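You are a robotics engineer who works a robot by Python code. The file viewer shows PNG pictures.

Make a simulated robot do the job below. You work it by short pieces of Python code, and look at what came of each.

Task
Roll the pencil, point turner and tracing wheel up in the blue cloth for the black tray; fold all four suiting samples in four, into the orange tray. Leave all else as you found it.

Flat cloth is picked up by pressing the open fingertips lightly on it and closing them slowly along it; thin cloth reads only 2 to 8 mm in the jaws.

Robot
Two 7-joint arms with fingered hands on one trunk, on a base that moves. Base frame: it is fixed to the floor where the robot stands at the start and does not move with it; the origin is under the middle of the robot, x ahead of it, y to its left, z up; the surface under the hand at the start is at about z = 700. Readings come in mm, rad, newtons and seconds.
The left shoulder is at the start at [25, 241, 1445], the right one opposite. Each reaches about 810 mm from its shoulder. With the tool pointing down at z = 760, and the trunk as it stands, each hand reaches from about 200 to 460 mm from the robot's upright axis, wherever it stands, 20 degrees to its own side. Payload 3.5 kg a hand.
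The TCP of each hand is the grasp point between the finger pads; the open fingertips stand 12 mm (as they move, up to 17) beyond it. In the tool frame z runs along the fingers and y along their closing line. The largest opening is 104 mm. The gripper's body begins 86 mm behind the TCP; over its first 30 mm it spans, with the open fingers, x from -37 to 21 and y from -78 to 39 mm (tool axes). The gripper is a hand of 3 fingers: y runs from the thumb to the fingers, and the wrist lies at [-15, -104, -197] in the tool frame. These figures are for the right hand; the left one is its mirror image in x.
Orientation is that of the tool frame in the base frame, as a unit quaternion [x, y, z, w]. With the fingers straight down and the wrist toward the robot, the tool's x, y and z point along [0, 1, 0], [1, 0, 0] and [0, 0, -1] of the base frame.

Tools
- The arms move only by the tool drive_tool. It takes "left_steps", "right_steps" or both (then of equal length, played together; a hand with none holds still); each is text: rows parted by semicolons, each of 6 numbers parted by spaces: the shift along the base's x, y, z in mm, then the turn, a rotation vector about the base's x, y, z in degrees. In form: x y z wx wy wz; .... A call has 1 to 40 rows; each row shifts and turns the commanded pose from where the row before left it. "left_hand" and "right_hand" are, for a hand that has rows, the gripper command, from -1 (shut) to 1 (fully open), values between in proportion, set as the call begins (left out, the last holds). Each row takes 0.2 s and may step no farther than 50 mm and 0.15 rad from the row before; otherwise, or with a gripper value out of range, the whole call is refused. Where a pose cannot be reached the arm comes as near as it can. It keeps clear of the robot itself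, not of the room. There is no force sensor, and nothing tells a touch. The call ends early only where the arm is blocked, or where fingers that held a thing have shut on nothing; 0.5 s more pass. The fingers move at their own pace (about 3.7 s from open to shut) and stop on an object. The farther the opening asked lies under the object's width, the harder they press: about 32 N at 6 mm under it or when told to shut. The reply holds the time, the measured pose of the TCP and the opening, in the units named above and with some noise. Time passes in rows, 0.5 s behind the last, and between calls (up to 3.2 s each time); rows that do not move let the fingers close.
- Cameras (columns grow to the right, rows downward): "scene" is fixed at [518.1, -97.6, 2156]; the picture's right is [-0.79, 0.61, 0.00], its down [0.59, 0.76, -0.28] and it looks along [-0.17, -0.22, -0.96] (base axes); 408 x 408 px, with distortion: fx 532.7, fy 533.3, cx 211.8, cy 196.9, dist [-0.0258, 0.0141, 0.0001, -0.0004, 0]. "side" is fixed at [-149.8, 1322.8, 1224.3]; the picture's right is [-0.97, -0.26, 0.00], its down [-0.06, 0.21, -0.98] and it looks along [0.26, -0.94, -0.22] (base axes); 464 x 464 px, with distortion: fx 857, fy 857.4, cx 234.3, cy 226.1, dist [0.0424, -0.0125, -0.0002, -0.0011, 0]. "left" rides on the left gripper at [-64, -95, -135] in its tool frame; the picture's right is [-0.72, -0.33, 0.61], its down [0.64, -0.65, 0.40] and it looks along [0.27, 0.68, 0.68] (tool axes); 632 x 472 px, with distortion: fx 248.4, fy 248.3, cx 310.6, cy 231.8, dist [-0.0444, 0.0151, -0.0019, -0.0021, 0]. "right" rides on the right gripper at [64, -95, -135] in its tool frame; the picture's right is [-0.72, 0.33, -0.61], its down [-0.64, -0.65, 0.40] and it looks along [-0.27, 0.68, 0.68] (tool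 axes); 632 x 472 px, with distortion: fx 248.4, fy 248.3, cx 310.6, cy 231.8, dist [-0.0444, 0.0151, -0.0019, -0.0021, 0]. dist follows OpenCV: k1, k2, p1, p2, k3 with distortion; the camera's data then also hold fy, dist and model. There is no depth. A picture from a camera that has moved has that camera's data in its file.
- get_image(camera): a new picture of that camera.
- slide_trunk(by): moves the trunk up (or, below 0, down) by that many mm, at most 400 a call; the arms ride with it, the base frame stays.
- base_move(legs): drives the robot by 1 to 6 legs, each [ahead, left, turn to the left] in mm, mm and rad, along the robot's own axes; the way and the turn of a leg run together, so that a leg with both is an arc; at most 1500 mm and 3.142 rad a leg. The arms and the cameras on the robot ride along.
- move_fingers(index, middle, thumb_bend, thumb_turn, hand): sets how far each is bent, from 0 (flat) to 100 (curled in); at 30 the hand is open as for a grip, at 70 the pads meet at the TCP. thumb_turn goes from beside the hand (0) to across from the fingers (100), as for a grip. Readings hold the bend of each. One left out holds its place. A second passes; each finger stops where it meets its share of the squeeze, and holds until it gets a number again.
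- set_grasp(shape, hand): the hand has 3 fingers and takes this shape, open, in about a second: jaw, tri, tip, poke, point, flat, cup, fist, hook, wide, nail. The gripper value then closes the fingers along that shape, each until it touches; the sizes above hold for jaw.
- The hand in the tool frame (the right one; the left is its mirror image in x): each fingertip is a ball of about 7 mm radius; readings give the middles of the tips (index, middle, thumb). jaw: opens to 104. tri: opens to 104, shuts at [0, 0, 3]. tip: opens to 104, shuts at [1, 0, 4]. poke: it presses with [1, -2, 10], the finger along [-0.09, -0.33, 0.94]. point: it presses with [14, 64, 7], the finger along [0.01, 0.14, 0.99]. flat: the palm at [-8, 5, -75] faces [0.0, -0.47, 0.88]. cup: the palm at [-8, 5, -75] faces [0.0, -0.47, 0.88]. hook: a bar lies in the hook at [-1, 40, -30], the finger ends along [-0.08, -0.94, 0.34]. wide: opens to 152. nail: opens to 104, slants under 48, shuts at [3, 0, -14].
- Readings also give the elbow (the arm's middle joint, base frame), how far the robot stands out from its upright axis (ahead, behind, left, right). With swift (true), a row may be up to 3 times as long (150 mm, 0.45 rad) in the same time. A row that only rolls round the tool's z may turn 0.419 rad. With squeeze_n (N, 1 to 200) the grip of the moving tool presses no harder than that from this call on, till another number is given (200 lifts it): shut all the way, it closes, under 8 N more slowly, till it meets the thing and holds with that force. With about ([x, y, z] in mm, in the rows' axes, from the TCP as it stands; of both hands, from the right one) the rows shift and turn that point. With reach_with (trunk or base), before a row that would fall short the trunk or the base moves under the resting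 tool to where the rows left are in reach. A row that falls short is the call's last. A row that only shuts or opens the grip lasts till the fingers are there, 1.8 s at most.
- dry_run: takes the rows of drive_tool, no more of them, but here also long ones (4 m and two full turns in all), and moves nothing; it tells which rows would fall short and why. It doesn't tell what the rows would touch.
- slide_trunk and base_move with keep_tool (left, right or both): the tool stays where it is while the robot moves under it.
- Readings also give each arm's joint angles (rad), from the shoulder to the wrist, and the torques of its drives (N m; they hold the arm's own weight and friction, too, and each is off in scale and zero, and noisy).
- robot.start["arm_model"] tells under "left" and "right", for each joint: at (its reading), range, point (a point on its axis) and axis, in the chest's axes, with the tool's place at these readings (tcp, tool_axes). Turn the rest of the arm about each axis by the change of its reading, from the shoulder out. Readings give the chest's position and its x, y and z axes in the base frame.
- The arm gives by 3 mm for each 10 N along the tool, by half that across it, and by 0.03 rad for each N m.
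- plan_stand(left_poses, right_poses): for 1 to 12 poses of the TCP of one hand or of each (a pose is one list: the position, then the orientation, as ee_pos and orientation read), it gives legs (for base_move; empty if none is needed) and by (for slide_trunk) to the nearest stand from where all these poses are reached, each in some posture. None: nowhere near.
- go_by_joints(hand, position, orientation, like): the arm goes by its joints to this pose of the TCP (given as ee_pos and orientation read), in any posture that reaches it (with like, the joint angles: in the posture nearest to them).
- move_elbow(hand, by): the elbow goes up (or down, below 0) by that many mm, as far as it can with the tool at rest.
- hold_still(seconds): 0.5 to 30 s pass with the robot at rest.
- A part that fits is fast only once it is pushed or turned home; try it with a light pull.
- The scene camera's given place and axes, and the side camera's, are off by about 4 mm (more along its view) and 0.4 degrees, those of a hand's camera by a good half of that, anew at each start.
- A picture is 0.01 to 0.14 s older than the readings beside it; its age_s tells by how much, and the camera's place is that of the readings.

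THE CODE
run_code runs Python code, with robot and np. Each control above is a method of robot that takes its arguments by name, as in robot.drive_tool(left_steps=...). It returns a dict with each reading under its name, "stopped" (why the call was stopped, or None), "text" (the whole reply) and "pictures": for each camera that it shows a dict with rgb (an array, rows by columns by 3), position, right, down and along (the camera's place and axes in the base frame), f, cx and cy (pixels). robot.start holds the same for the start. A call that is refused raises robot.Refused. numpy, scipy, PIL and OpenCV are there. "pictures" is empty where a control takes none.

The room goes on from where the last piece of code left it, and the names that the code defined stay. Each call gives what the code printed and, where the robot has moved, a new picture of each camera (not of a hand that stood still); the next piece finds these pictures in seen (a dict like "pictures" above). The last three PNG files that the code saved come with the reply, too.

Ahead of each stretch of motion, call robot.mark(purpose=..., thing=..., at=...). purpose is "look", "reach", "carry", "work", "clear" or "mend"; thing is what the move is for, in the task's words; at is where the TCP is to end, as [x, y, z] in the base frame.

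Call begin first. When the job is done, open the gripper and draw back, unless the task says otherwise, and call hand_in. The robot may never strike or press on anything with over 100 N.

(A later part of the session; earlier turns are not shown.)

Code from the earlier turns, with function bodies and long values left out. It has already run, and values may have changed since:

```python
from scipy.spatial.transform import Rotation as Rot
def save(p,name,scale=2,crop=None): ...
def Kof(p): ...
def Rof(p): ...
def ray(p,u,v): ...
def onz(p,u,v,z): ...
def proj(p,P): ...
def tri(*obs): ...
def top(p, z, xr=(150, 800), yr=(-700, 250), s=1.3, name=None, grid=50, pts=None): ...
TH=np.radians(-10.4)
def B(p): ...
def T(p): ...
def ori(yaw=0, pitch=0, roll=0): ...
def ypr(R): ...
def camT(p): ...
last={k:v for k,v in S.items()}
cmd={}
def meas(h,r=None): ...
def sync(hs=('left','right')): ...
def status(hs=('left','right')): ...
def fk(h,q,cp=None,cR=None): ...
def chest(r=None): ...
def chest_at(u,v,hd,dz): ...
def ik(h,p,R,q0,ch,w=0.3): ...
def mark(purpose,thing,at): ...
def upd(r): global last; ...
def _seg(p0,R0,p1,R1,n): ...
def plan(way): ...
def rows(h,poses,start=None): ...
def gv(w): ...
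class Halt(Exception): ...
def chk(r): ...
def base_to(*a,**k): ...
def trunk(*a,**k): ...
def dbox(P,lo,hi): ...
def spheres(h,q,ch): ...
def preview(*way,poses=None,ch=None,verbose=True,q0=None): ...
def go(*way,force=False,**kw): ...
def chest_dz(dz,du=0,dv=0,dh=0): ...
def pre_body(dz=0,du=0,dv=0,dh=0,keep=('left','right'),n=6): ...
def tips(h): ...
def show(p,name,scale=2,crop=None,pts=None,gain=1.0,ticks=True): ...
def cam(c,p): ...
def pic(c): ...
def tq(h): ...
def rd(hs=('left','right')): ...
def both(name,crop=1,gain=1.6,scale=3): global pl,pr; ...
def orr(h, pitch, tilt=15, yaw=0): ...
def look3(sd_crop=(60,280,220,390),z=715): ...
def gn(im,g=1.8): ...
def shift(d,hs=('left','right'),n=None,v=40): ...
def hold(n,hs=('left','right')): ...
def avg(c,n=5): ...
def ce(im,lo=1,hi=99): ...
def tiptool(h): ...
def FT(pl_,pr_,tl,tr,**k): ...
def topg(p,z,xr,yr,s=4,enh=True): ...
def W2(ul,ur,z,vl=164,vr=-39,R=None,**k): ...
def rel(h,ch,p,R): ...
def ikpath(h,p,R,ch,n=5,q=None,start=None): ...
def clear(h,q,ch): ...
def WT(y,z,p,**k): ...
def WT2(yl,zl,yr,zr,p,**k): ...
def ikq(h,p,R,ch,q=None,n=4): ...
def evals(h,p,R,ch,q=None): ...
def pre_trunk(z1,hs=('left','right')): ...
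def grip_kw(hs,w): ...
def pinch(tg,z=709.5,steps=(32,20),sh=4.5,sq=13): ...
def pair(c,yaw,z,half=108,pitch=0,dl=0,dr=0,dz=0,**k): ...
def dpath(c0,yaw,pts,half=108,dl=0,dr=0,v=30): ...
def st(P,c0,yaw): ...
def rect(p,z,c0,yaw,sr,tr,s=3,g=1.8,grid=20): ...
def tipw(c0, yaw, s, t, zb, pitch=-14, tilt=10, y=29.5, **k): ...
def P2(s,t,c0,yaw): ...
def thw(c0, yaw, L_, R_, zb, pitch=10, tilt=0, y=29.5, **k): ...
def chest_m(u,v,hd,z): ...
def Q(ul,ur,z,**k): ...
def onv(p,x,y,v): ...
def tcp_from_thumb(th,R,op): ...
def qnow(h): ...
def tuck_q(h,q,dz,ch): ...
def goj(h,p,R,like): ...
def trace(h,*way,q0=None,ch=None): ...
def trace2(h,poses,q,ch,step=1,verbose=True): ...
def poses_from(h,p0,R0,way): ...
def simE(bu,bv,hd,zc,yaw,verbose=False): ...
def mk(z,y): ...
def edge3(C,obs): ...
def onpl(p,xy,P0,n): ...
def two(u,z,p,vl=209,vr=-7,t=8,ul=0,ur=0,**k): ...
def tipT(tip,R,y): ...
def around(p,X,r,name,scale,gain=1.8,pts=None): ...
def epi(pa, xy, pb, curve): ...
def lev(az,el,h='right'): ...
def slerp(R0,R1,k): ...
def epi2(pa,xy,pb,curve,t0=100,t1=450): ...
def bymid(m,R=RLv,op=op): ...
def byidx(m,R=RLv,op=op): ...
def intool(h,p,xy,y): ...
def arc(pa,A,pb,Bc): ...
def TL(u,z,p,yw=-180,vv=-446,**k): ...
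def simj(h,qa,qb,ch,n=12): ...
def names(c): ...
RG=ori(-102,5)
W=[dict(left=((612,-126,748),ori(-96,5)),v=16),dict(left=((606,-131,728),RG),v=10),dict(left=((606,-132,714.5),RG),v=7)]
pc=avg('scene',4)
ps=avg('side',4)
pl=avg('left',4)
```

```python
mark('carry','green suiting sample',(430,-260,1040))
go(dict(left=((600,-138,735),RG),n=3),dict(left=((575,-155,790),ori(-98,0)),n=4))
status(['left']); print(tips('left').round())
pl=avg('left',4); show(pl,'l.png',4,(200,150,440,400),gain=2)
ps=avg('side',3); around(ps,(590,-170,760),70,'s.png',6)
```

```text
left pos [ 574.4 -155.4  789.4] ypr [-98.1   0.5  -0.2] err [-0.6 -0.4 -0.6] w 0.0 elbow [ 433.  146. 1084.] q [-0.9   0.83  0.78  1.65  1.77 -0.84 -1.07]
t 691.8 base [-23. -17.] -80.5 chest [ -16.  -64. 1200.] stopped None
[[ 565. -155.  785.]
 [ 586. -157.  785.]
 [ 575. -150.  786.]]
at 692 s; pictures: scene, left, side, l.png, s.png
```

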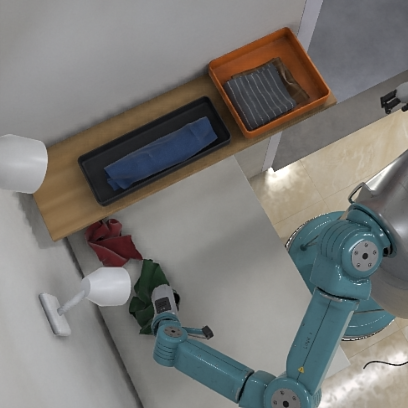

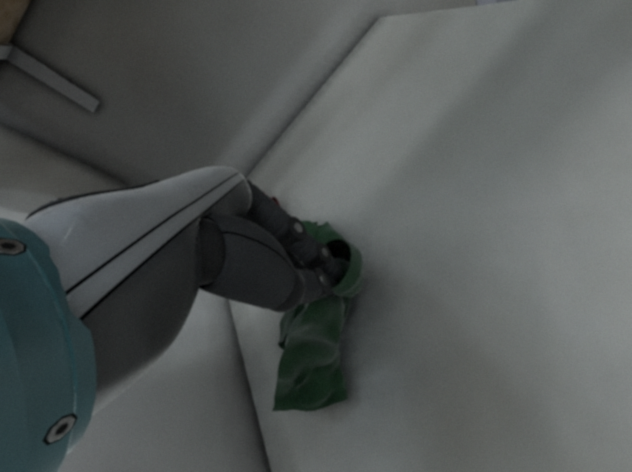

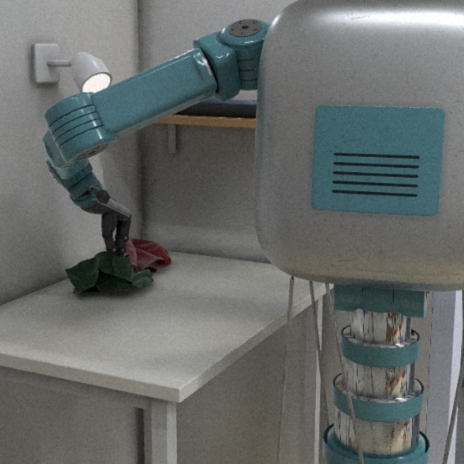

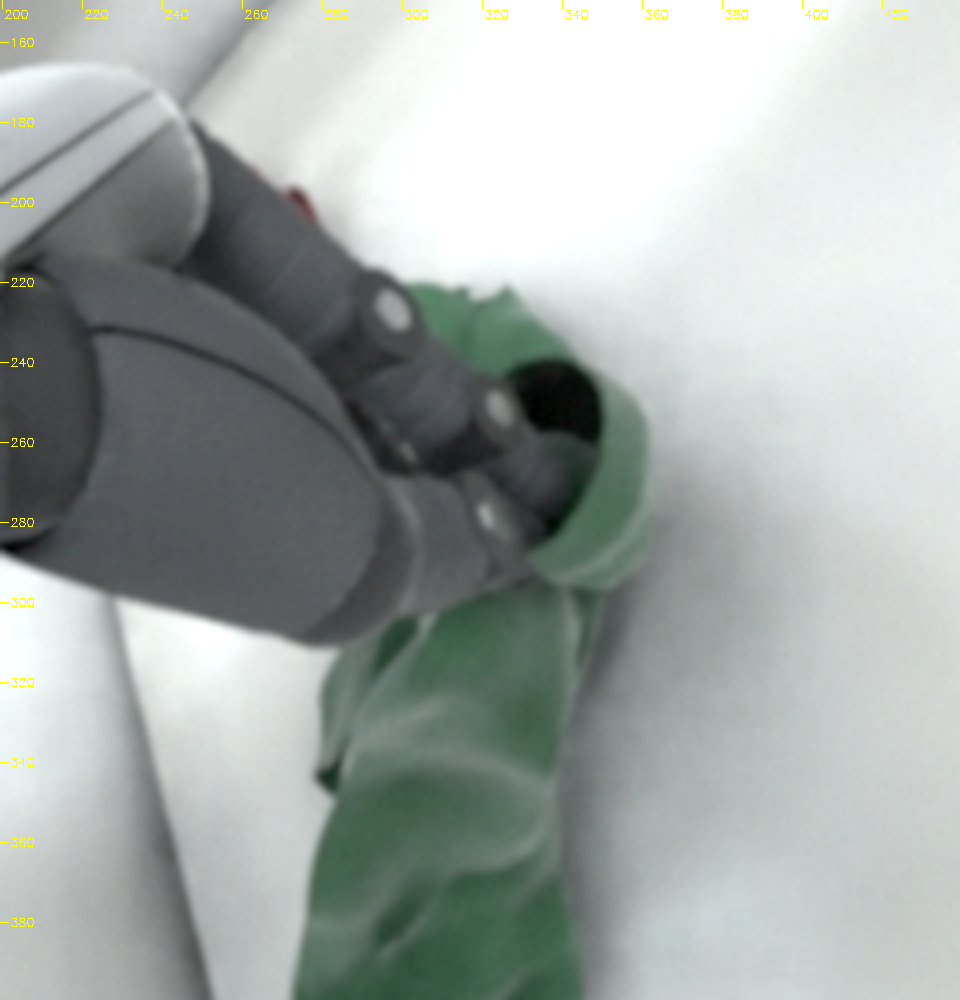

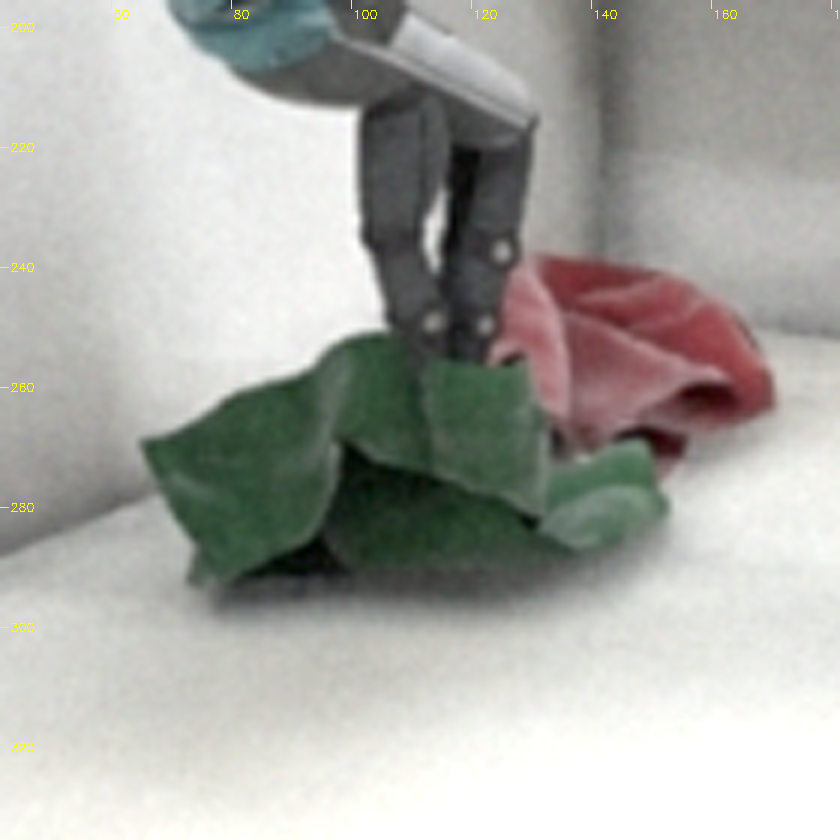

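```python
def simride(tgt,keep={},poses=None,q0=None,n=10):
    b=last['robot x, y, heading'];uv=T([b[0],b[1],0])[:2];hd=np.degrees(b[2]-TH);z0=chest()[0][2]
    for h in ('left','right'):
        p,R=(poses or {}).get(h,cmd[h]); p=np.array(p,float); q=(q0 or {}).get(h,qnow(h))
        for k in np.linspace(0,1,n+1):
            c=uv+(np.array(tgt[:2])-uv)*k; a=hd+(tgt[2]-hd)*k; ch=chest_m(*c,a,z0)
            if h in keep: pp,RR=p,R
            else:
                Z=Rot.from_euler('z',a-hd,degrees=True); pp=Z.apply(p-[*uv,0])+[*c,0]; RR=Z*R
            q,e,pts=ik(h,pp,RR,q,ch)
            print(h,round(k,1),pp.round(),round(e,1),clear(h,q,ch),pts[3].round(),q.round(2))
for P,Rr in [((470,-120,1040),ori(-70,-22)),((450,-180,1040),ori(-70,-22))]:
    way=[dict(left=((530,-150,900),ori(-88,-10))),dict(left=(P,Rr))]
    q=trace('left',*way)
    simride((-86,145,-13.5),keep={'left'},poses={'left':(P,Rr)},q0={'left':q},n=5)
```

```text
[ 560. -153.  827.] [ 436.  158. 1119.] (50, 'lamp', 11) [-1.08  0.85  0.92  1.84  1.66 -0.82 -0.79]
[ 545. -152.  863.] [ 431.  168. 1132.] (23, 'lamp', 11) [-1.15  0.83  1.05  2.    1.54 -0.91 -0.54]
[ 530. -150.  900.] [ 426.  173. 1132.] (18, 'lamp', 11) [-1.15  0.8   1.18  2.13  1.45 -1.08 -0.34]
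[ 515. -142.  935.] [ 423.  177. 1135.] (25, 'lamp', 12) [-1.15  0.78  1.3   2.23  1.45 -1.23 -0.17]
[ 500. -135.  970.] [ 424.  175. 1135.] (39, 'lamp', 11) [-1.13  0.79  1.43  2.31  1.47 -1.41 -0.01]
[ 485. -128. 1005.] [ 431.  171. 1142.] (52, 'lamp', 11) [-1.14  0.82  1.57  2.37  1.54 -1.56  0.15]
[ 470. -120. 1040.] [ 443.  161. 1150.] (67, 'lamp', 13) [-1.13  0.87  1.71  2.4   1.64 -1.72  0.31]
left 0.0 [ 470. -120. 1040.] 0.0 (67, 'lamp', 13) [ 444.  161. 1150.] [-1.13  0.87  1.71  2.4   1.64 -1.72  0.31]
left 0.2 [ 470. -120. 1040.] 0.0 (67, 'lamp', 13) [ 486.  178. 1193.] [-1.15  1.43  1.55  2.23  1.58 -1.57  0.47]
left 0.4 [ 470. -120. 1040.] 0.0 (67, 'lamp', 13) [ 482.  185. 1235.] [-1.14  1.96  1.42  1.94  1.6  -1.42  0.48]
left 0.6 [ 470. -120. 1040.] 0.0 (67, 'lamp', 13) [ 439.  184. 1265.] [-1.15  2.49  1.34  1.52  1.72 -1.29  0.33]
left 0.8 [ 470. -120. 1040.] 87.9 (106, 'lamp', 14) [ 390.  305. 1267.] [-1.15  2.57  1.33  1.61  1.69 -0.92  0.31]
left 1.0 [ 470. -120. 1040.] 198.4 (210, 'lamp', 14) [ 320.  440. 1266.] [-1.15  2.57  1.31  1.78  1.57 -0.58  0.35]
right 0.0 [-219. -335.  812.] 0.0 (184, 'rwall', 14) [-542. -182. 1148.] [-0.15  1.47 -0.56  2.33  0.93 -0.34 -0.11]
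right 0.2 [-153. -340.  812.] 0.0 (160, 'rwall', 11) [-502. -266. 1148.] [-0.15  1.47 -0.56  2.33  0.93 -0.34 -0.11]
right 0.4 [ -80. -325.  812.] 0.0 (146, 'rwall', 5) [-437. -334. 1148.] [-0.15  1.47 -0.56  2.33  0.93 -0.34 -0.11]
right 0.6 [  -5. -290.  812.] 0.0 (98, 'shelf', 11) [-350. -381. 1148.] [-0.15  1.47 -0.56  2.33  0.93 -0.34 -0.11]
right 0.8 [  66. -235.  812.] 0.0 (28, 'shelf', 11) [-248. -403. 1148.] [-0.15  1.47 -0.56  2.33  0.93 -0.34 -0.11]
right 1.0 [ 130. -160.  812.] 0.0 (17, 'shelf', 9) [-136. -397. 1148.] [-0.15  1.47 -0.56  2.33  0.93 -0.34 -0.11]
[ 560. -153.  827.] [ 436.  158. 1119.] (50, 'lamp', 11) [-1.08  0.85  0.92  1.84  1.66 -0.82 -0.79]
[ 545. -152.  863.] [ 431.  168. 1132.] (23, 'lamp', 11) [-1.15  0.83  1.05  2.    1.54 -0.91 -0.54]
[ 530. -150.  900.] [ 426.  173. 1132.] (18, 'lamp', 11) [-1.15  0.8   1.18  2.13  1.45 -1.08 -0.34]
[ 514. -156.  928.] [ 430.  168. 1129.] (20, 'lamp', 12) [-1.11  0.81  1.25  2.22  1.42 -1.22 -0.16]
[ 498. -162.  956.] [ 438.  157. 1123.] (29, 'lamp', 11) [-1.05  0.85  1.31  2.3   1.41 -1.38  0.01]
[ 482. -168.  984.] [ 452.  140. 1119.] (42, 'lamp', 11) [-0.97  0.91  1.36  2.35  1.43 -1.55  0.18]
[ 466. -174. 1012.] [ 469.  116. 1117.] (60, 'lamp', 11) [-0.87  0.99  1.39  2.39  1.47 -1.71  0.35]
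[ 450. -180. 1040.] [ 487.   89. 1125.] (80, 'lamp', 12) [-0.78  1.09  1.4   2.4   1.55 -1.85  0.53]
left 0.0 [ 450. -180. 1040.] 0.0 (80, 'lamp', 12) [ 489.   89. 1125.] [-0.78  1.1   1.4   2.4   1.55 -1.85  0.54]
left 0.2 [ 450. -180. 1040.] 0.0 (80, 'lamp', 12) [ 506.  119. 1220.] [-0.77  1.66  1.11  2.17  1.58 -1.49  0.63]
left 0.4 [ 450. -180. 1040.] 0.0 (80, 'lamp', 12) [ 476.  125. 1282.] [-0.94  2.21  1.13  1.82  1.71 -1.24  0.55]
left 0.6 [ 450. -180. 1040.] 23.4 (83, 'lamp', 12) [ 434.  161. 1267.] [-1.15  2.57  1.34  1.51  1.7  -1.19  0.41]
left 0.8 [ 450. -180. 1040.] 128.2 (117, 'lamp', 14) [ 390.  306. 1267.] [-1.15  2.57  1.32  1.68  1.62 -0.78  0.43]
left 1.0 [ 450. -180. 1040.] 241.4 (215, 'lamp', 14) [ 320.  440. 1266.] [-1.15  2.57  1.31  1.84  1.48 -0.5   0.47]
right 0.0 [-219. -335.  812.] 0.0 (184, 'rwall', 14) [-542. -182. 1148.] [-0.15  1.47 -0.56  2.33  0.93 -0.34 -0.11]
right 0.2 [-153. -340.  812.] 0.0 (160, 'rwall', 11) [-502. -266. 1148.] [-0.15  1.47 -0.56  2.33  0.93 -0.34 -0.11]
right 0.4 [ -80. -325.  812.] 0.0 (146, 'rwall', 5) [-437. -334. 1148.] [-0.15  1.47 -0.56  2.33  0.93 -0.34 -0.11]
right 0.6 [  -5. -290.  812.] 0.0 (98, 'shelf', 11) [-350. -381. 1148.] [-0.15  1.47 -0.56  2.33  0.93 -0.34 -0.11]
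right 0.8 [  66. -235.  812.] 0.0 (28, 'shelf', 11) [-248. -403. 1148.] [-0.15  1.47 -0.56  2.33  0.93 -0.34 -0.11]
right 1.0 [ 130. -160.  812.] 0.0 (17, 'shelf', 9) [-136. -397. 1148.] [-0.15  1.47 -0.56  2.33  0.93 -0.34 -0.11]
at 692 s; pictures: none, as the robot has not moved
```

```python
def simride2(st,tgt,h,p,R,q,keep=False,n=5,z0=1200):
    uv=np.array(st[:2],float);hd=st[2];p=np.array(p,float)
    for k in np.linspace(0,1,n+1):
        c=uv+(np.array(tgt[:2])-uv)*k; a=hd+(tgt[2]-hd)*k; ch=chest_m(*c,a,z0)
        if keep: pp,RR=p,R
        else:
            Z=Rot.from_euler('z',a-hd,degrees=True); pp=Z.apply(p-[*uv,0])+[*c,0]; RR=Z*R
        q,e,pts=ik(h,pp,RR,q,ch)
        print(h,round(k,1),pp.round(),round(e,1),clear(h,q,ch),pts[3].round(),q.round(2))
    return pp,RR,q
S0=(-23,-17,-80.5);S1=(-57,70,-44);S2=(-86,145,-13.5)
way=[dict(left=((505,-165,880),ori(-85,-8))),dict(left=((425,-250,1045),ori(-72,-22)))]
q=trace('left',*way)
a=simride2(S0,S1,'left',(425,-250,1045),ori(-72,-22),q,n=3); print(ypr(a[1]))
a=simride2(S1,S2,'left',*a,keep=True,n=3)
for dz in (-80,-160):
    q=tuck_q('right',qnow('right'),dz,chest()); simride2(S0,S2,'right',*cmd['right'],q)
```

```text
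[ 552. -158.  820.] [ 432.  160. 1112.] (54, 'lamp', 11) [-1.06  0.84  0.88  1.87  1.61 -0.79 -0.75]
[ 528. -162.  850.] [ 429.  169. 1129.] (33, 'lamp', 11) [-1.15  0.82  0.98  2.05  1.45 -0.83 -0.44]
[ 505. -165.  880.] [ 423.  174. 1127.] (34, 'lamp', 11) [-1.14  0.79  1.06  2.21  1.32 -0.97 -0.18]
[ 492. -179.  908.] [ 436.  162. 1129.] (36, 'lamp', 11) [-1.11  0.85  1.13  2.29  1.29 -1.1  -0.01]
[ 478. -193.  935.] [ 452.  144. 1130.] (45, 'lamp', 11) [-1.07  0.92  1.19  2.34  1.3  -1.25  0.15]
[ 465. -208.  962.] [ 471.  121. 1133.] (59, 'lamp', 11) [-1.02  1.01  1.24  2.37  1.34 -1.38  0.3 ]
[ 452. -222.  990.] [ 489.   91. 1141.] (64, 'shelf', 14) [-0.95  1.13  1.27  2.38  1.39 -1.51  0.45]
[ 438. -236. 1018.] [ 506.   59. 1154.] (55, 'shelf', 14) [-0.87  1.25  1.29  2.36  1.46 -1.62  0.59]
[ 425. -250. 1045.] [ 518.   26. 1174.] (51, 'btray', 14) [-0.81  1.38  1.3   2.33  1.55 -1.7   0.71]
left 0.0 [ 425. -250. 1045.] 0.0 (51, 'btray', 14) [ 519.   26. 1174.] [-0.81  1.38  1.3   2.33  1.55 -1.7   0.72]
left 0.3 [ 453. -121. 1045.] 0.0 (81, 'lamp', 14) [ 487.  168. 1174.] [-0.81  1.38  1.3   2.33  1.55 -1.7   0.72]
left 0.7 [ 459.   13. 1045.] 0.0 (126, 'lamp', 14) [ 431.  303. 1174.] [-0.81  1.38  1.3   2.33  1.55 -1.7   0.72]
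left 1.0 [ 442.  149. 1045.] 0.0 (250, 'wall', 14) [ 354.  427. 1174.] [-0.81  1.38  1.3   2.33  1.55 -1.7   0.72]
[-35.5 -22.    0. ]
left 0.0 [ 442.  149. 1045.] 0.0 (250, 'wall', 14) [ 354.  427. 1174.] [-0.81  1.38  1.3   2.33  1.55 -1.7   0.72]
left 0.3 [ 442.  149. 1045.] 0.0 (250, 'wall', 14) [ 357.  444. 1246.] [-0.83  1.83  1.14  2.15  1.6  -1.44  0.79]
left 0.7 [ 442.  149. 1045.] 0.0 (250, 'wall', 14) [ 344.  441. 1278.] [-0.99  2.23  1.23  1.91  1.65 -1.31  0.76]
left 1.0 [ 442.  149. 1045.] 5.1 (252, 'wall', 14) [ 320.  440. 1268.] [-1.15  2.57  1.4   1.63  1.64 -1.31  0.68]
right 0.0 [-219. -335.  812.] 0.0 (184, 'rwall', 14) [-522. -104. 1068.] [-0.53  1.08  0.02  2.33  1.15 -0.72 -0.54]
right 0.2 [-153. -340.  812.] 0.0 (160, 'rwall', 11) [-501. -185. 1068.] [-0.53  1.08  0.02  2.33  1.15 -0.72 -0.54]
right 0.4 [ -80. -325.  812.] 0.0 (147, 'shelf', 14) [-455. -255. 1068.] [-0.53  1.08  0.02  2.33  1.15 -0.72 -0.54]
right 0.6 [  -5. -290.  812.] 0.0 (98, 'shelf', 11) [-386. -308. 1068.] [-0.53  1.08  0.02  2.33  1.15 -0.72 -0.54]
right 0.8 [  66. -234.  812.] 0.0 (29, 'shelf', 11) [-300. -341. 1068.] [-0.53  1.08  0.02  2.33  1.15 -0.72 -0.54]
right 1.0 [ 130. -160.  812.] 0.0 (41, 'shelf', 10) [-201. -349. 1068.] [-0.53  1.08  0.02  2.33  1.15 -0.72 -0.54]
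right 0.0 [-219. -335.  812.] 0.0 (184, 'rwall', 14) [-454.  -48.  987.] [-0.46  0.66  0.19  2.33  1.14 -1.13 -0.76]
right 0.2 [-153. -340.  812.] 0.0 (160, 'rwall', 11) [-448. -115.  987.] [-0.46  0.66  0.19  2.33  1.14 -1.13 -0.76]
right 0.4 [ -80. -325.  812.] 0.0 (147, 'shelf', 14) [-419. -174.  987.] [-0.46  0.66  0.19  2.33  1.14 -1.13 -0.76]
right 0.6 [  -5. -290.  812.] 0.0 (98, 'shelf', 11) [-370. -222.  987.] [-0.46  0.66  0.19  2.33  1.14 -1.13 -0.76]
right 0.8 [  66. -234.  812.] 0.0 (29, 'shelf', 11) [-304. -253.  987.] [-0.46  0.66  0.19  2.33  1.14 -1.13 -0.76]
right 1.0 [ 130. -160.  812.] 0.0 (48, 'shelf', 11) [-226. -264.  987.] [-0.46  0.66  0.19  2.33  1.14 -1.13 -0.76]
at 692 s; pictures: none, as the robot has not moved
```

```python
def toS(p,R,Sa,Sb):
    Z=Rot.from_euler('z',Sb[2]-Sa[2],degrees=True); return Z.apply(np.array(p,float)-[Sa[0],Sa[1],0])+[Sb[0],Sb[1],0],Z*R
pR,RR_=toS((215,-50,800),ori(45,5),S2,S0); print(pR,ypr(RR_))
way=[dict(left=((505,-165,880),ori(-82,-8)),right=((-160,-350,805),RR_)),dict(left=((425,-250,1045),ori(-58,-22)),right=(pR,RR_))]
q=trace('left',*way); qr=trace('right',*way)
a=simride2(S0,S1,'left',(425,-250,1045),ori(-58,-22),q,n=3); print(ypr(a[1]))
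a=simride2(S1,S2,'left',*a,keep=True,n=3)
simride2(S0,S2,'right',pR,RR_,qr,n=10)
```

```text
[ -84.88837675 -370.26453094  800.        ] [-2.20000000e+01  5.00000000e+00  1.59027734e-15]
[ 552. -158.  820.] [ 432.  160. 1114.] (55, 'lamp', 11) [-1.07  0.84  0.88  1.87  1.6  -0.78 -0.72]
[ 528. -162.  850.] [ 427.  170. 1128.] (35, 'lamp', 11) [-1.15  0.82  0.98  2.06  1.42 -0.82 -0.38]
[ 505. -165.  880.] [ 421.  175. 1126.] (38, 'lamp', 11) [-1.14  0.78  1.06  2.23  1.27 -0.97 -0.1 ]
[ 492. -179.  908.] [ 434.  164. 1127.] (41, 'lamp', 11) [-1.11  0.84  1.13  2.31  1.24 -1.11  0.1 ]
[ 478. -193.  935.] [ 450.  145. 1127.] (51, 'lamp', 11) [-1.06  0.91  1.18  2.36  1.24 -1.26  0.29]
[ 465. -208.  962.] [ 470.  121. 1130.] (65, 'lamp', 11) [-1.    1.01  1.23  2.4   1.28 -1.41  0.47]
[ 452. -222.  990.] [ 489.   91. 1138.] (66, 'shelf', 14) [-0.92  1.12  1.26  2.4   1.34 -1.55  0.64]
[ 438. -236. 1018.] [ 506.   58. 1152.] (58, 'shelf', 14) [-0.85  1.25  1.27  2.39  1.42 -1.67  0.81]
[ 425. -250. 1045.] [ 519.   24. 1174.] (55, 'btray', 14) [-0.79  1.39  1.27  2.35  1.51 -1.75  0.97]
[-200. -340.  810.] [-536. -179. 1115.] (179, 'rwall', 14) [-0.08  1.36 -0.58  2.34  0.9  -0.47 -0.12]
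[-180. -345.  807.] [-526. -182. 1089.] (174, 'rwall', 14) [ 0.03  1.26 -0.65  2.33  0.87 -0.57 -0.1 ]
[-160. -350.  805.] [-515. -190. 1068.] (169, 'rwall', 14) [ 0.13  1.19 -0.73  2.32  0.82 -0.64 -0.06]
[-147. -353.  804.] [-507. -196. 1055.] (166, 'rwall', 14) [ 0.19  1.14 -0.77  2.31  0.79 -0.68 -0.03]
[-135. -357.  803.] [-498. -201. 1042.] (162, 'rwall', 14) [ 0.22  1.09 -0.79  2.3   0.77 -0.73 -0.02]
[-122. -360.  802.] [-489. -206. 1031.] (159, 'rwall', 14) [ 0.26  1.04 -0.82  2.29  0.75 -0.77 -0.01]
[-110. -364.  802.] [-479. -212. 1021.] (156, 'rwall', 14) [ 0.3   0.99 -0.85  2.28  0.73 -0.8   0.01]
[ -97. -367.  801.] [-469. -220. 1012.] (152, 'rwall', 14) [ 0.34  0.95 -0.88  2.26  0.71 -0.83  0.03]
[ -85. -370.  800.] [-459. -227. 1005.] (149, 'rwall', 14) [ 0.38  0.91 -0.91  2.24  0.69 -0.85  0.05]
left 0.0 [ 425. -250. 1045.] 0.0 (55, 'btray', 14) [ 520.   24. 1173.] [-0.79  1.39  1.28  2.35  1.51 -1.75  0.97]
left 0.3 [ 453. -121. 1045.] 0.0 (72, 'lamp', 14) [ 488.  166. 1173.] [-0.79  1.39  1.28  2.35  1.51 -1.75  0.97]
left 0.7 [ 459.   13. 1045.] 0.0 (128, 'lamp', 14) [ 432.  302. 1173.] [-0.79  1.39  1.28  2.35  1.51 -1.75  0.97]
left 1.0 [ 442.  149. 1045.] 0.0 (245, 'wall', 14) [ 355.  426. 1173.] [-0.79  1.39  1.28  2.35  1.51 -1.75  0.97]
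[-2.15000000e+01 -2.20000000e+01 -1.59027734e-15]
left 0.0 [ 442.  149. 1045.] 0.0 (245, 'wall', 14) [ 355.  426. 1173.] [-0.79  1.39  1.28  2.35  1.51 -1.75  0.97]
left 0.3 [ 442.  149. 1045.] 0.0 (245, 'wall', 14) [ 357.  442. 1249.] [-0.81  1.84  1.12  2.17  1.56 -1.48  1.05]
left 0.7 [ 442.  149. 1045.] 0.0 (245, 'wall', 14) [ 344.  439. 1281.] [-0.98  2.24  1.22  1.93  1.61 -1.36  1.03]
left 1.0 [ 442.  149. 1045.] 5.6 (247, 'wall', 14) [ 320.  440. 1268.] [-1.15  2.57  1.4   1.66  1.59 -1.36  0.94]
right 0.0 [ -85. -370.  800.] 0.0 (149, 'rwall', 14) [-459. -226. 1004.] [ 0.38  0.91 -0.91  2.24  0.69 -0.85  0.05]
right 0.1 [ -50. -359.  800.] 0.0 (138, 'shelf', 14) [-438. -259. 1004.] [ 0.38  0.91 -0.91  2.24  0.69 -0.85  0.05]
right 0.2 [ -14. -343.  800.] 0.0 (118, 'shelf', 13) [-411. -289. 1004.] [ 0.38  0.91 -0.91  2.24  0.69 -0.85  0.05]
right 0.3 [  21. -321.  800.] 0.0 (87, 'shelf', 11) [-379. -314. 1004.] [ 0.38  0.91 -0.91  2.24  0.69 -0.85  0.05]
right 0.4 [  56. -295.  800.] 0.0 (56, 'shelf', 11) [-343. -335. 1004.] [ 0.38  0.91 -0.91  2.24  0.69 -0.85  0.05]
right 0.5 [  89. -265.  800.] 0.0 (35, 'shelf', 11) [-302. -351. 1004.] [ 0.38  0.91 -0.91  2.24  0.69 -0.85  0.05]
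right 0.6 [ 120. -230.  800.] 0.0 (34, 'shelf', 11) [-259. -361. 1004.] [ 0.38  0.91 -0.91  2.24  0.69 -0.85  0.05]
right 0.7 [ 149. -190.  800.] 0.0 (51, 'shelf', 10) [-212. -365. 1004.] [ 0.38  0.91 -0.91  2.24  0.69 -0.85  0.05]
right 0.8 [ 174. -147.  800.] 0.0 (53, 'shelf', 9) [-164. -362. 1004.] [ 0.38  0.91 -0.91  2.24  0.69 -0.85  0.05]
right 0.9 [ 196. -100.  800.] 0.0 (51, 'shelf', 8) [-114. -353. 1004.] [ 0.38  0.91 -0.91  2.24  0.69 -0.85  0.05]
right 1.0 [215. -50. 800.] 0.0 (31, 'shelf', 5) [ -64. -338. 1004.] [ 0.38  0.91 -0.91  2.24  0.69 -0.85  0.05]
at 692 s; pictures: none, as the robot has not moved
```

```python
pR,RR_=toS((180,-80,790),ori(45,5),S2,S0)
way=[dict(left=((505,-165,880),ori(-82,-8)),right=((-180,-345,803),RR_)),dict(left=((425,-250,1045),ori(-58,-22)),right=(pR,RR_))]
go(*way)
status()
q=qnow('right'); simride2(S0,S2,'right',pR,RR_,q,n=10)
q=tuck_q('right',q,-120,chest()); simride2(S0,S2,'right',pR,RR_,q,n=10)
pl=avg('left',4); show(pl,'l.png',4,(200,150,440,440),gain=2)
ps=avg('side',3); around(ps,(425,-250,900),130,'s.png',4)
```

```text
left pos [ 424.2 -249.9 1045.4] ypr [-58.  -21.7  -0.2] err [-0.8  0.1  0.4] w 0.0 elbow [ 519.   22. 1166.] q [-0.65  1.37  1.16  2.35  1.5  -1.78  0.97]
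right pos [-125.9 -349.3  789. ] ypr [-22.1   5.    0. ] err [ 0.3  0.5 -1. ] w 31.9 elbow [-483. -177. 1012.] q [ 0.08  0.97 -0.67  2.28  0.74 -0.79 -0.12]
t 694.3 base [-23. -17.] -80.5 chest [ -16.  -64. 1201.] stopped None
right 0.0 [-126. -350.  790.] 0.0 (169, 'rwall', 14) [-483. -176. 1012.] [ 0.09  0.97 -0.66  2.28  0.76 -0.8  -0.12]
right 0.1 [ -93. -343.  790.] 0.0 (169, 'rwall', 11) [-468. -213. 1012.] [ 0.09  0.97 -0.66  2.28  0.76 -0.8  -0.12]
right 0.2 [ -59. -332.  790.] 0.0 (152, 'shelf', 14) [-446. -246. 1012.] [ 0.09  0.97 -0.66  2.28  0.76 -0.8  -0.12]
right 0.3 [ -24. -316.  790.] 0.0 (133, 'shelf', 11) [-419. -276. 1012.] [ 0.09  0.97 -0.66  2.28  0.76 -0.8  -0.12]
right 0.4 [  10. -296.  790.] 0.0 (101, 'shelf', 11) [-387. -302. 1012.] [ 0.09  0.97 -0.66  2.28  0.76 -0.8  -0.12]
right 0.5 [  43. -270.  790.] 0.0 (72, 'shelf', 11) [-350. -323. 1012.] [ 0.09  0.97 -0.66  2.28  0.76 -0.8  -0.12]
right 0.6 [  75. -241.  790.] 0.0 (52, 'shelf', 11) [-309. -338. 1012.] [ 0.09  0.97 -0.66  2.28  0.76 -0.8  -0.12]
right 0.7 [ 105. -206.  790.] 0.0 (50, 'shelf', 11) [-265. -348. 1012.] [ 0.09  0.97 -0.66  2.28  0.76 -0.8  -0.12]
right 0.8 [ 133. -168.  790.] 0.0 (65, 'shelf', 10) [-218. -352. 1012.] [ 0.09  0.97 -0.66  2.28  0.76 -0.8  -0.12]
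right 0.9 [ 158. -126.  790.] 0.0 (66, 'shelf', 9) [-169. -350. 1012.] [ 0.09  0.97 -0.66  2.28  0.76 -0.8  -0.12]
right 1.0 [180. -80. 790.] 0.0 (61, 'shelf', 7) [-119. -341. 1012.] [ 0.09  0.97 -0.66  2.28  0.76 -0.8  -0.12]
right 0.0 [-126. -350.  790.] 0.0 (169, 'rwall', 14) [-252.  -48.  904.] [-0.21 -0.04  0.13  2.28  0.66 -1.59 -1.02]
right 0.1 [ -93. -343.  790.] 0.0 (169, 'rwall', 11) [-254.  -59.  904.] [-0.21 -0.04  0.13  2.28  0.66 -1.59 -1.02]
right 0.2 [ -59. -332.  790.] 0.0 (152, 'shelf', 14) [-252.  -68.  904.] [-0.21 -0.04  0.13  2.28  0.66 -1.59 -1.02]
right 0.3 [ -24. -316.  790.] 0.0 (133, 'shelf', 11) [-247.  -77.  904.] [-0.21 -0.04  0.13  2.28  0.66 -1.59 -1.02]
right 0.4 [  10. -296.  790.] 0.0 (101, 'shelf', 11) [-239.  -84.  904.] [-0.21 -0.04  0.13  2.28  0.66 -1.59 -1.02]
right 0.5 [  43. -270.  790.] 0.0 (72, 'shelf', 11) [-228.  -89.  904.] [-0.21 -0.04  0.13  2.28  0.66 -1.59 -1.02]
right 0.6 [  75. -241.  790.] 0.0 (52, 'shelf', 11) [-216.  -92.  904.] [-0.21 -0.04  0.13  2.28  0.66 -1.59 -1.02]
right 0.7 [ 105. -206.  790.] 0.0 (50, 'shelf', 11) [-201.  -93.  904.] [-0.21 -0.04  0.13  2.28  0.66 -1.59 -1.02]
right 0.8 [ 133. -168.  790.] 0.0 (68, 'shelf', 11) [-184.  -91.  904.] [-0.21 -0.04  0.13  2.28  0.66 -1.59 -1.02]
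right 0.9 [ 158. -126.  790.] 0.0 (96, 'shelf', 11) [-166.  -86.  904.] [-0.21 -0.04  0.13  2.28  0.66 -1.59 -1.02]
right 1.0 [180. -80. 790.] 0.0 (130, 'shelf', 11) [-147.  -79.  904.] [-0.21 -0.04  0.13  2.28  0.66 -1.59 -1.02]
at 695 s; pictures: scene, right, left, side, l.png, s.png
```

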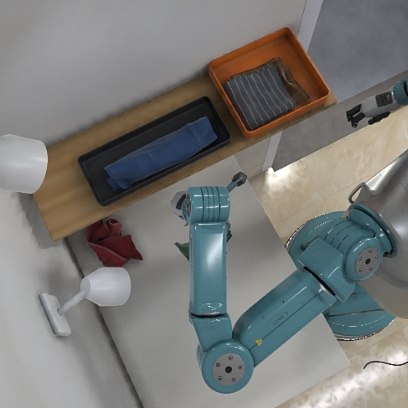

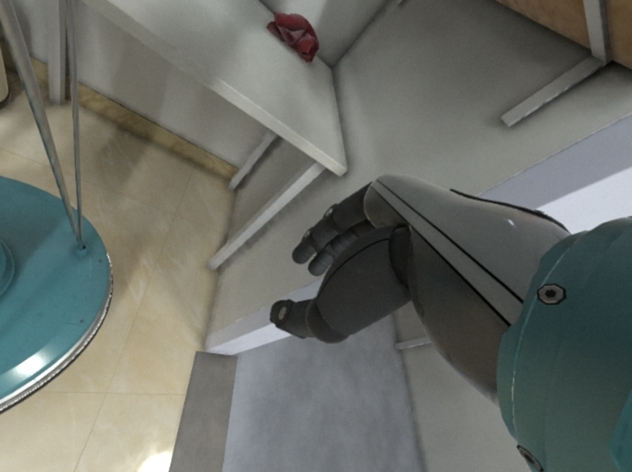

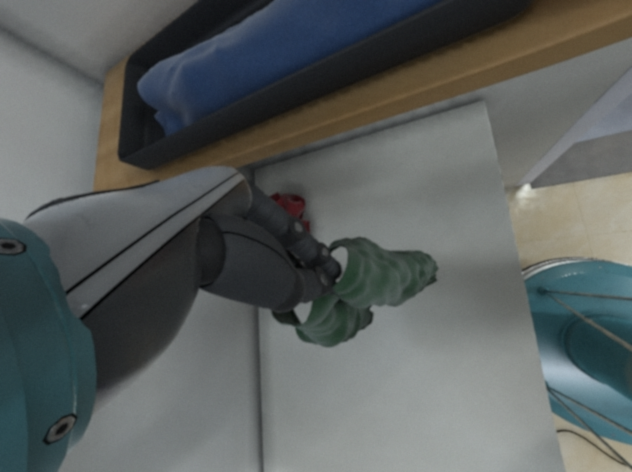

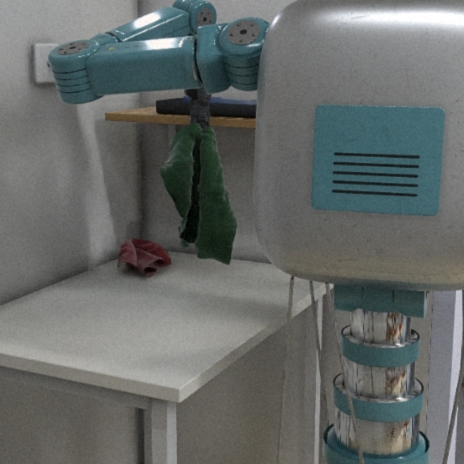

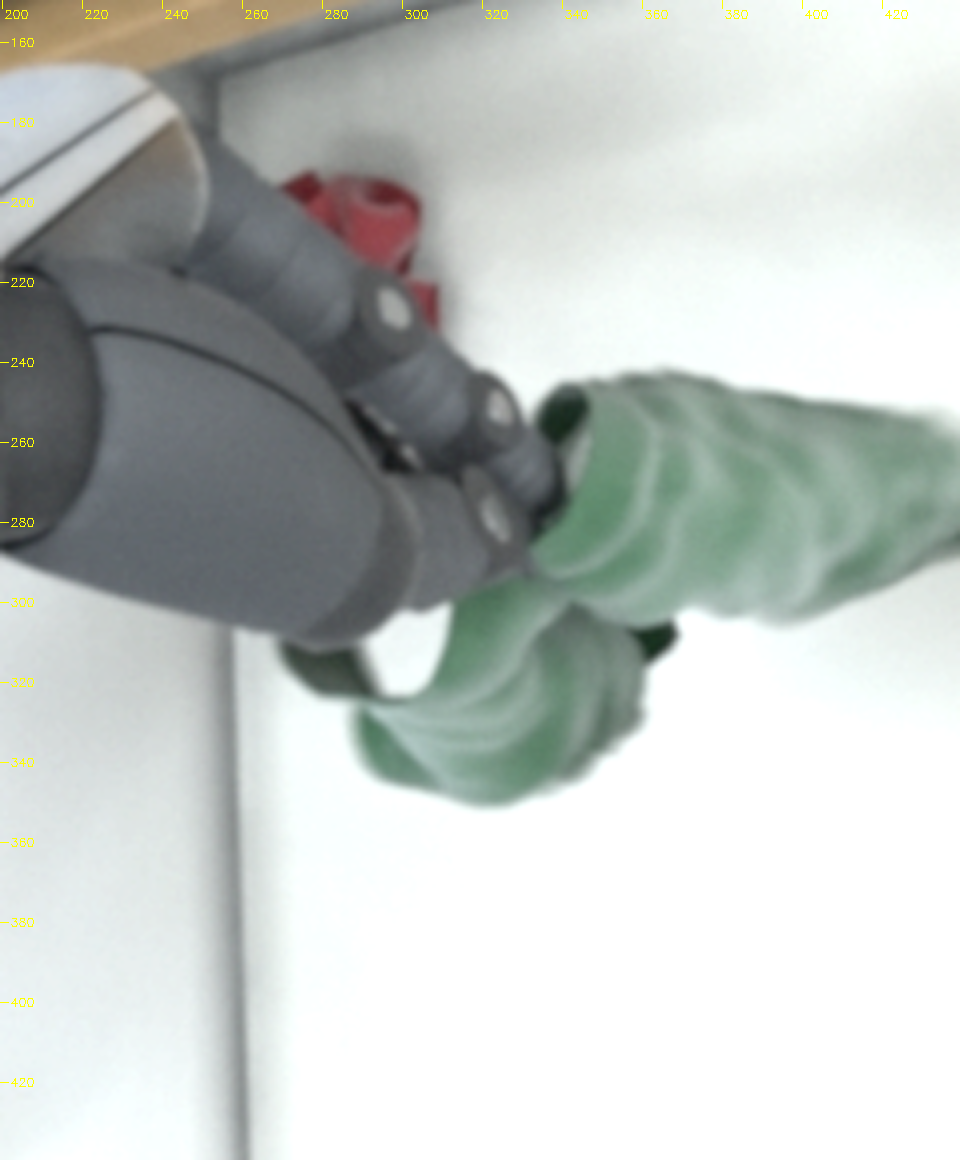

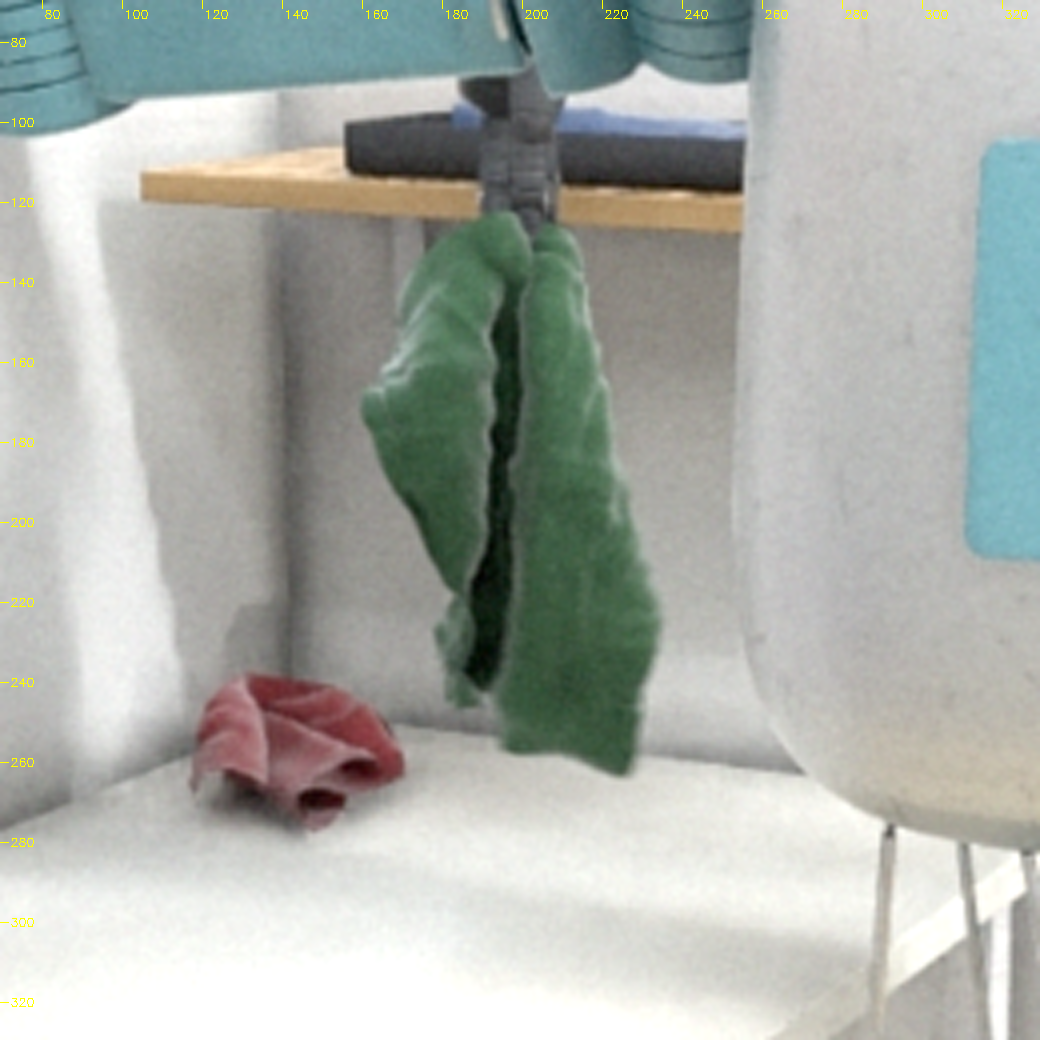

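```python
mark('carry','green suiting sample',(442,149,1045))
base_to(*S1); status()
base_to(*S2,keep='left'); status()
pl=avg('left',4); pr=avg('right',4); ps=avg('side',4); pc=avg('scene',4)
show(pl,'l.png',4,(200,150,480,440),gain=2)
around(ps,(440,150,900),150,'s.png',4); show(pr,'r.png',2,gain=1.6)
```

```text
left pos [ 440.1  152.3 1044.7] ypr [-21.  -22.1   0.1] err [0. 0. 0.] w 0.0 elbow [ 352.  426. 1167.] q [-0.66  1.38  1.16  2.35  1.5  -1.78  0.97]
right pos [  60.7 -258.6  789. ] ypr [14.9  5.1  0. ] err [0. 0. 0.] w 31.9 elbow [-329. -336. 1012.] q [ 0.08  0.97 -0.67  2.28  0.74 -0.79 -0.12]
t 697.4 base [-55.  69.] -43.5 chest [ -23.   36. 1201.] stopped None
left pos [ 438.   155.8 1044.8] ypr [-20.5 -21.9   0.1] err [0. 0. 0.] w 0.0 elbow [ 318.  435. 1305.] q [-0.96  2.49  1.15  1.75  1.7  -1.25  0.98]
right pos [ 167.1 -102.6  789. ] ypr [41.5  5.1  0. ] err [0. 0. 0.] w 31.9 elbow [-146. -346. 1012.] q [ 0.08  0.97 -0.67  2.28  0.74 -0.79 -0.12]
t 701.9 base [-83. 137.] -16.5 chest [ -40.  122. 1200.] stopped None
at 702 s; pictures: scene, right, left, side, l.png, s.png, r.png
```

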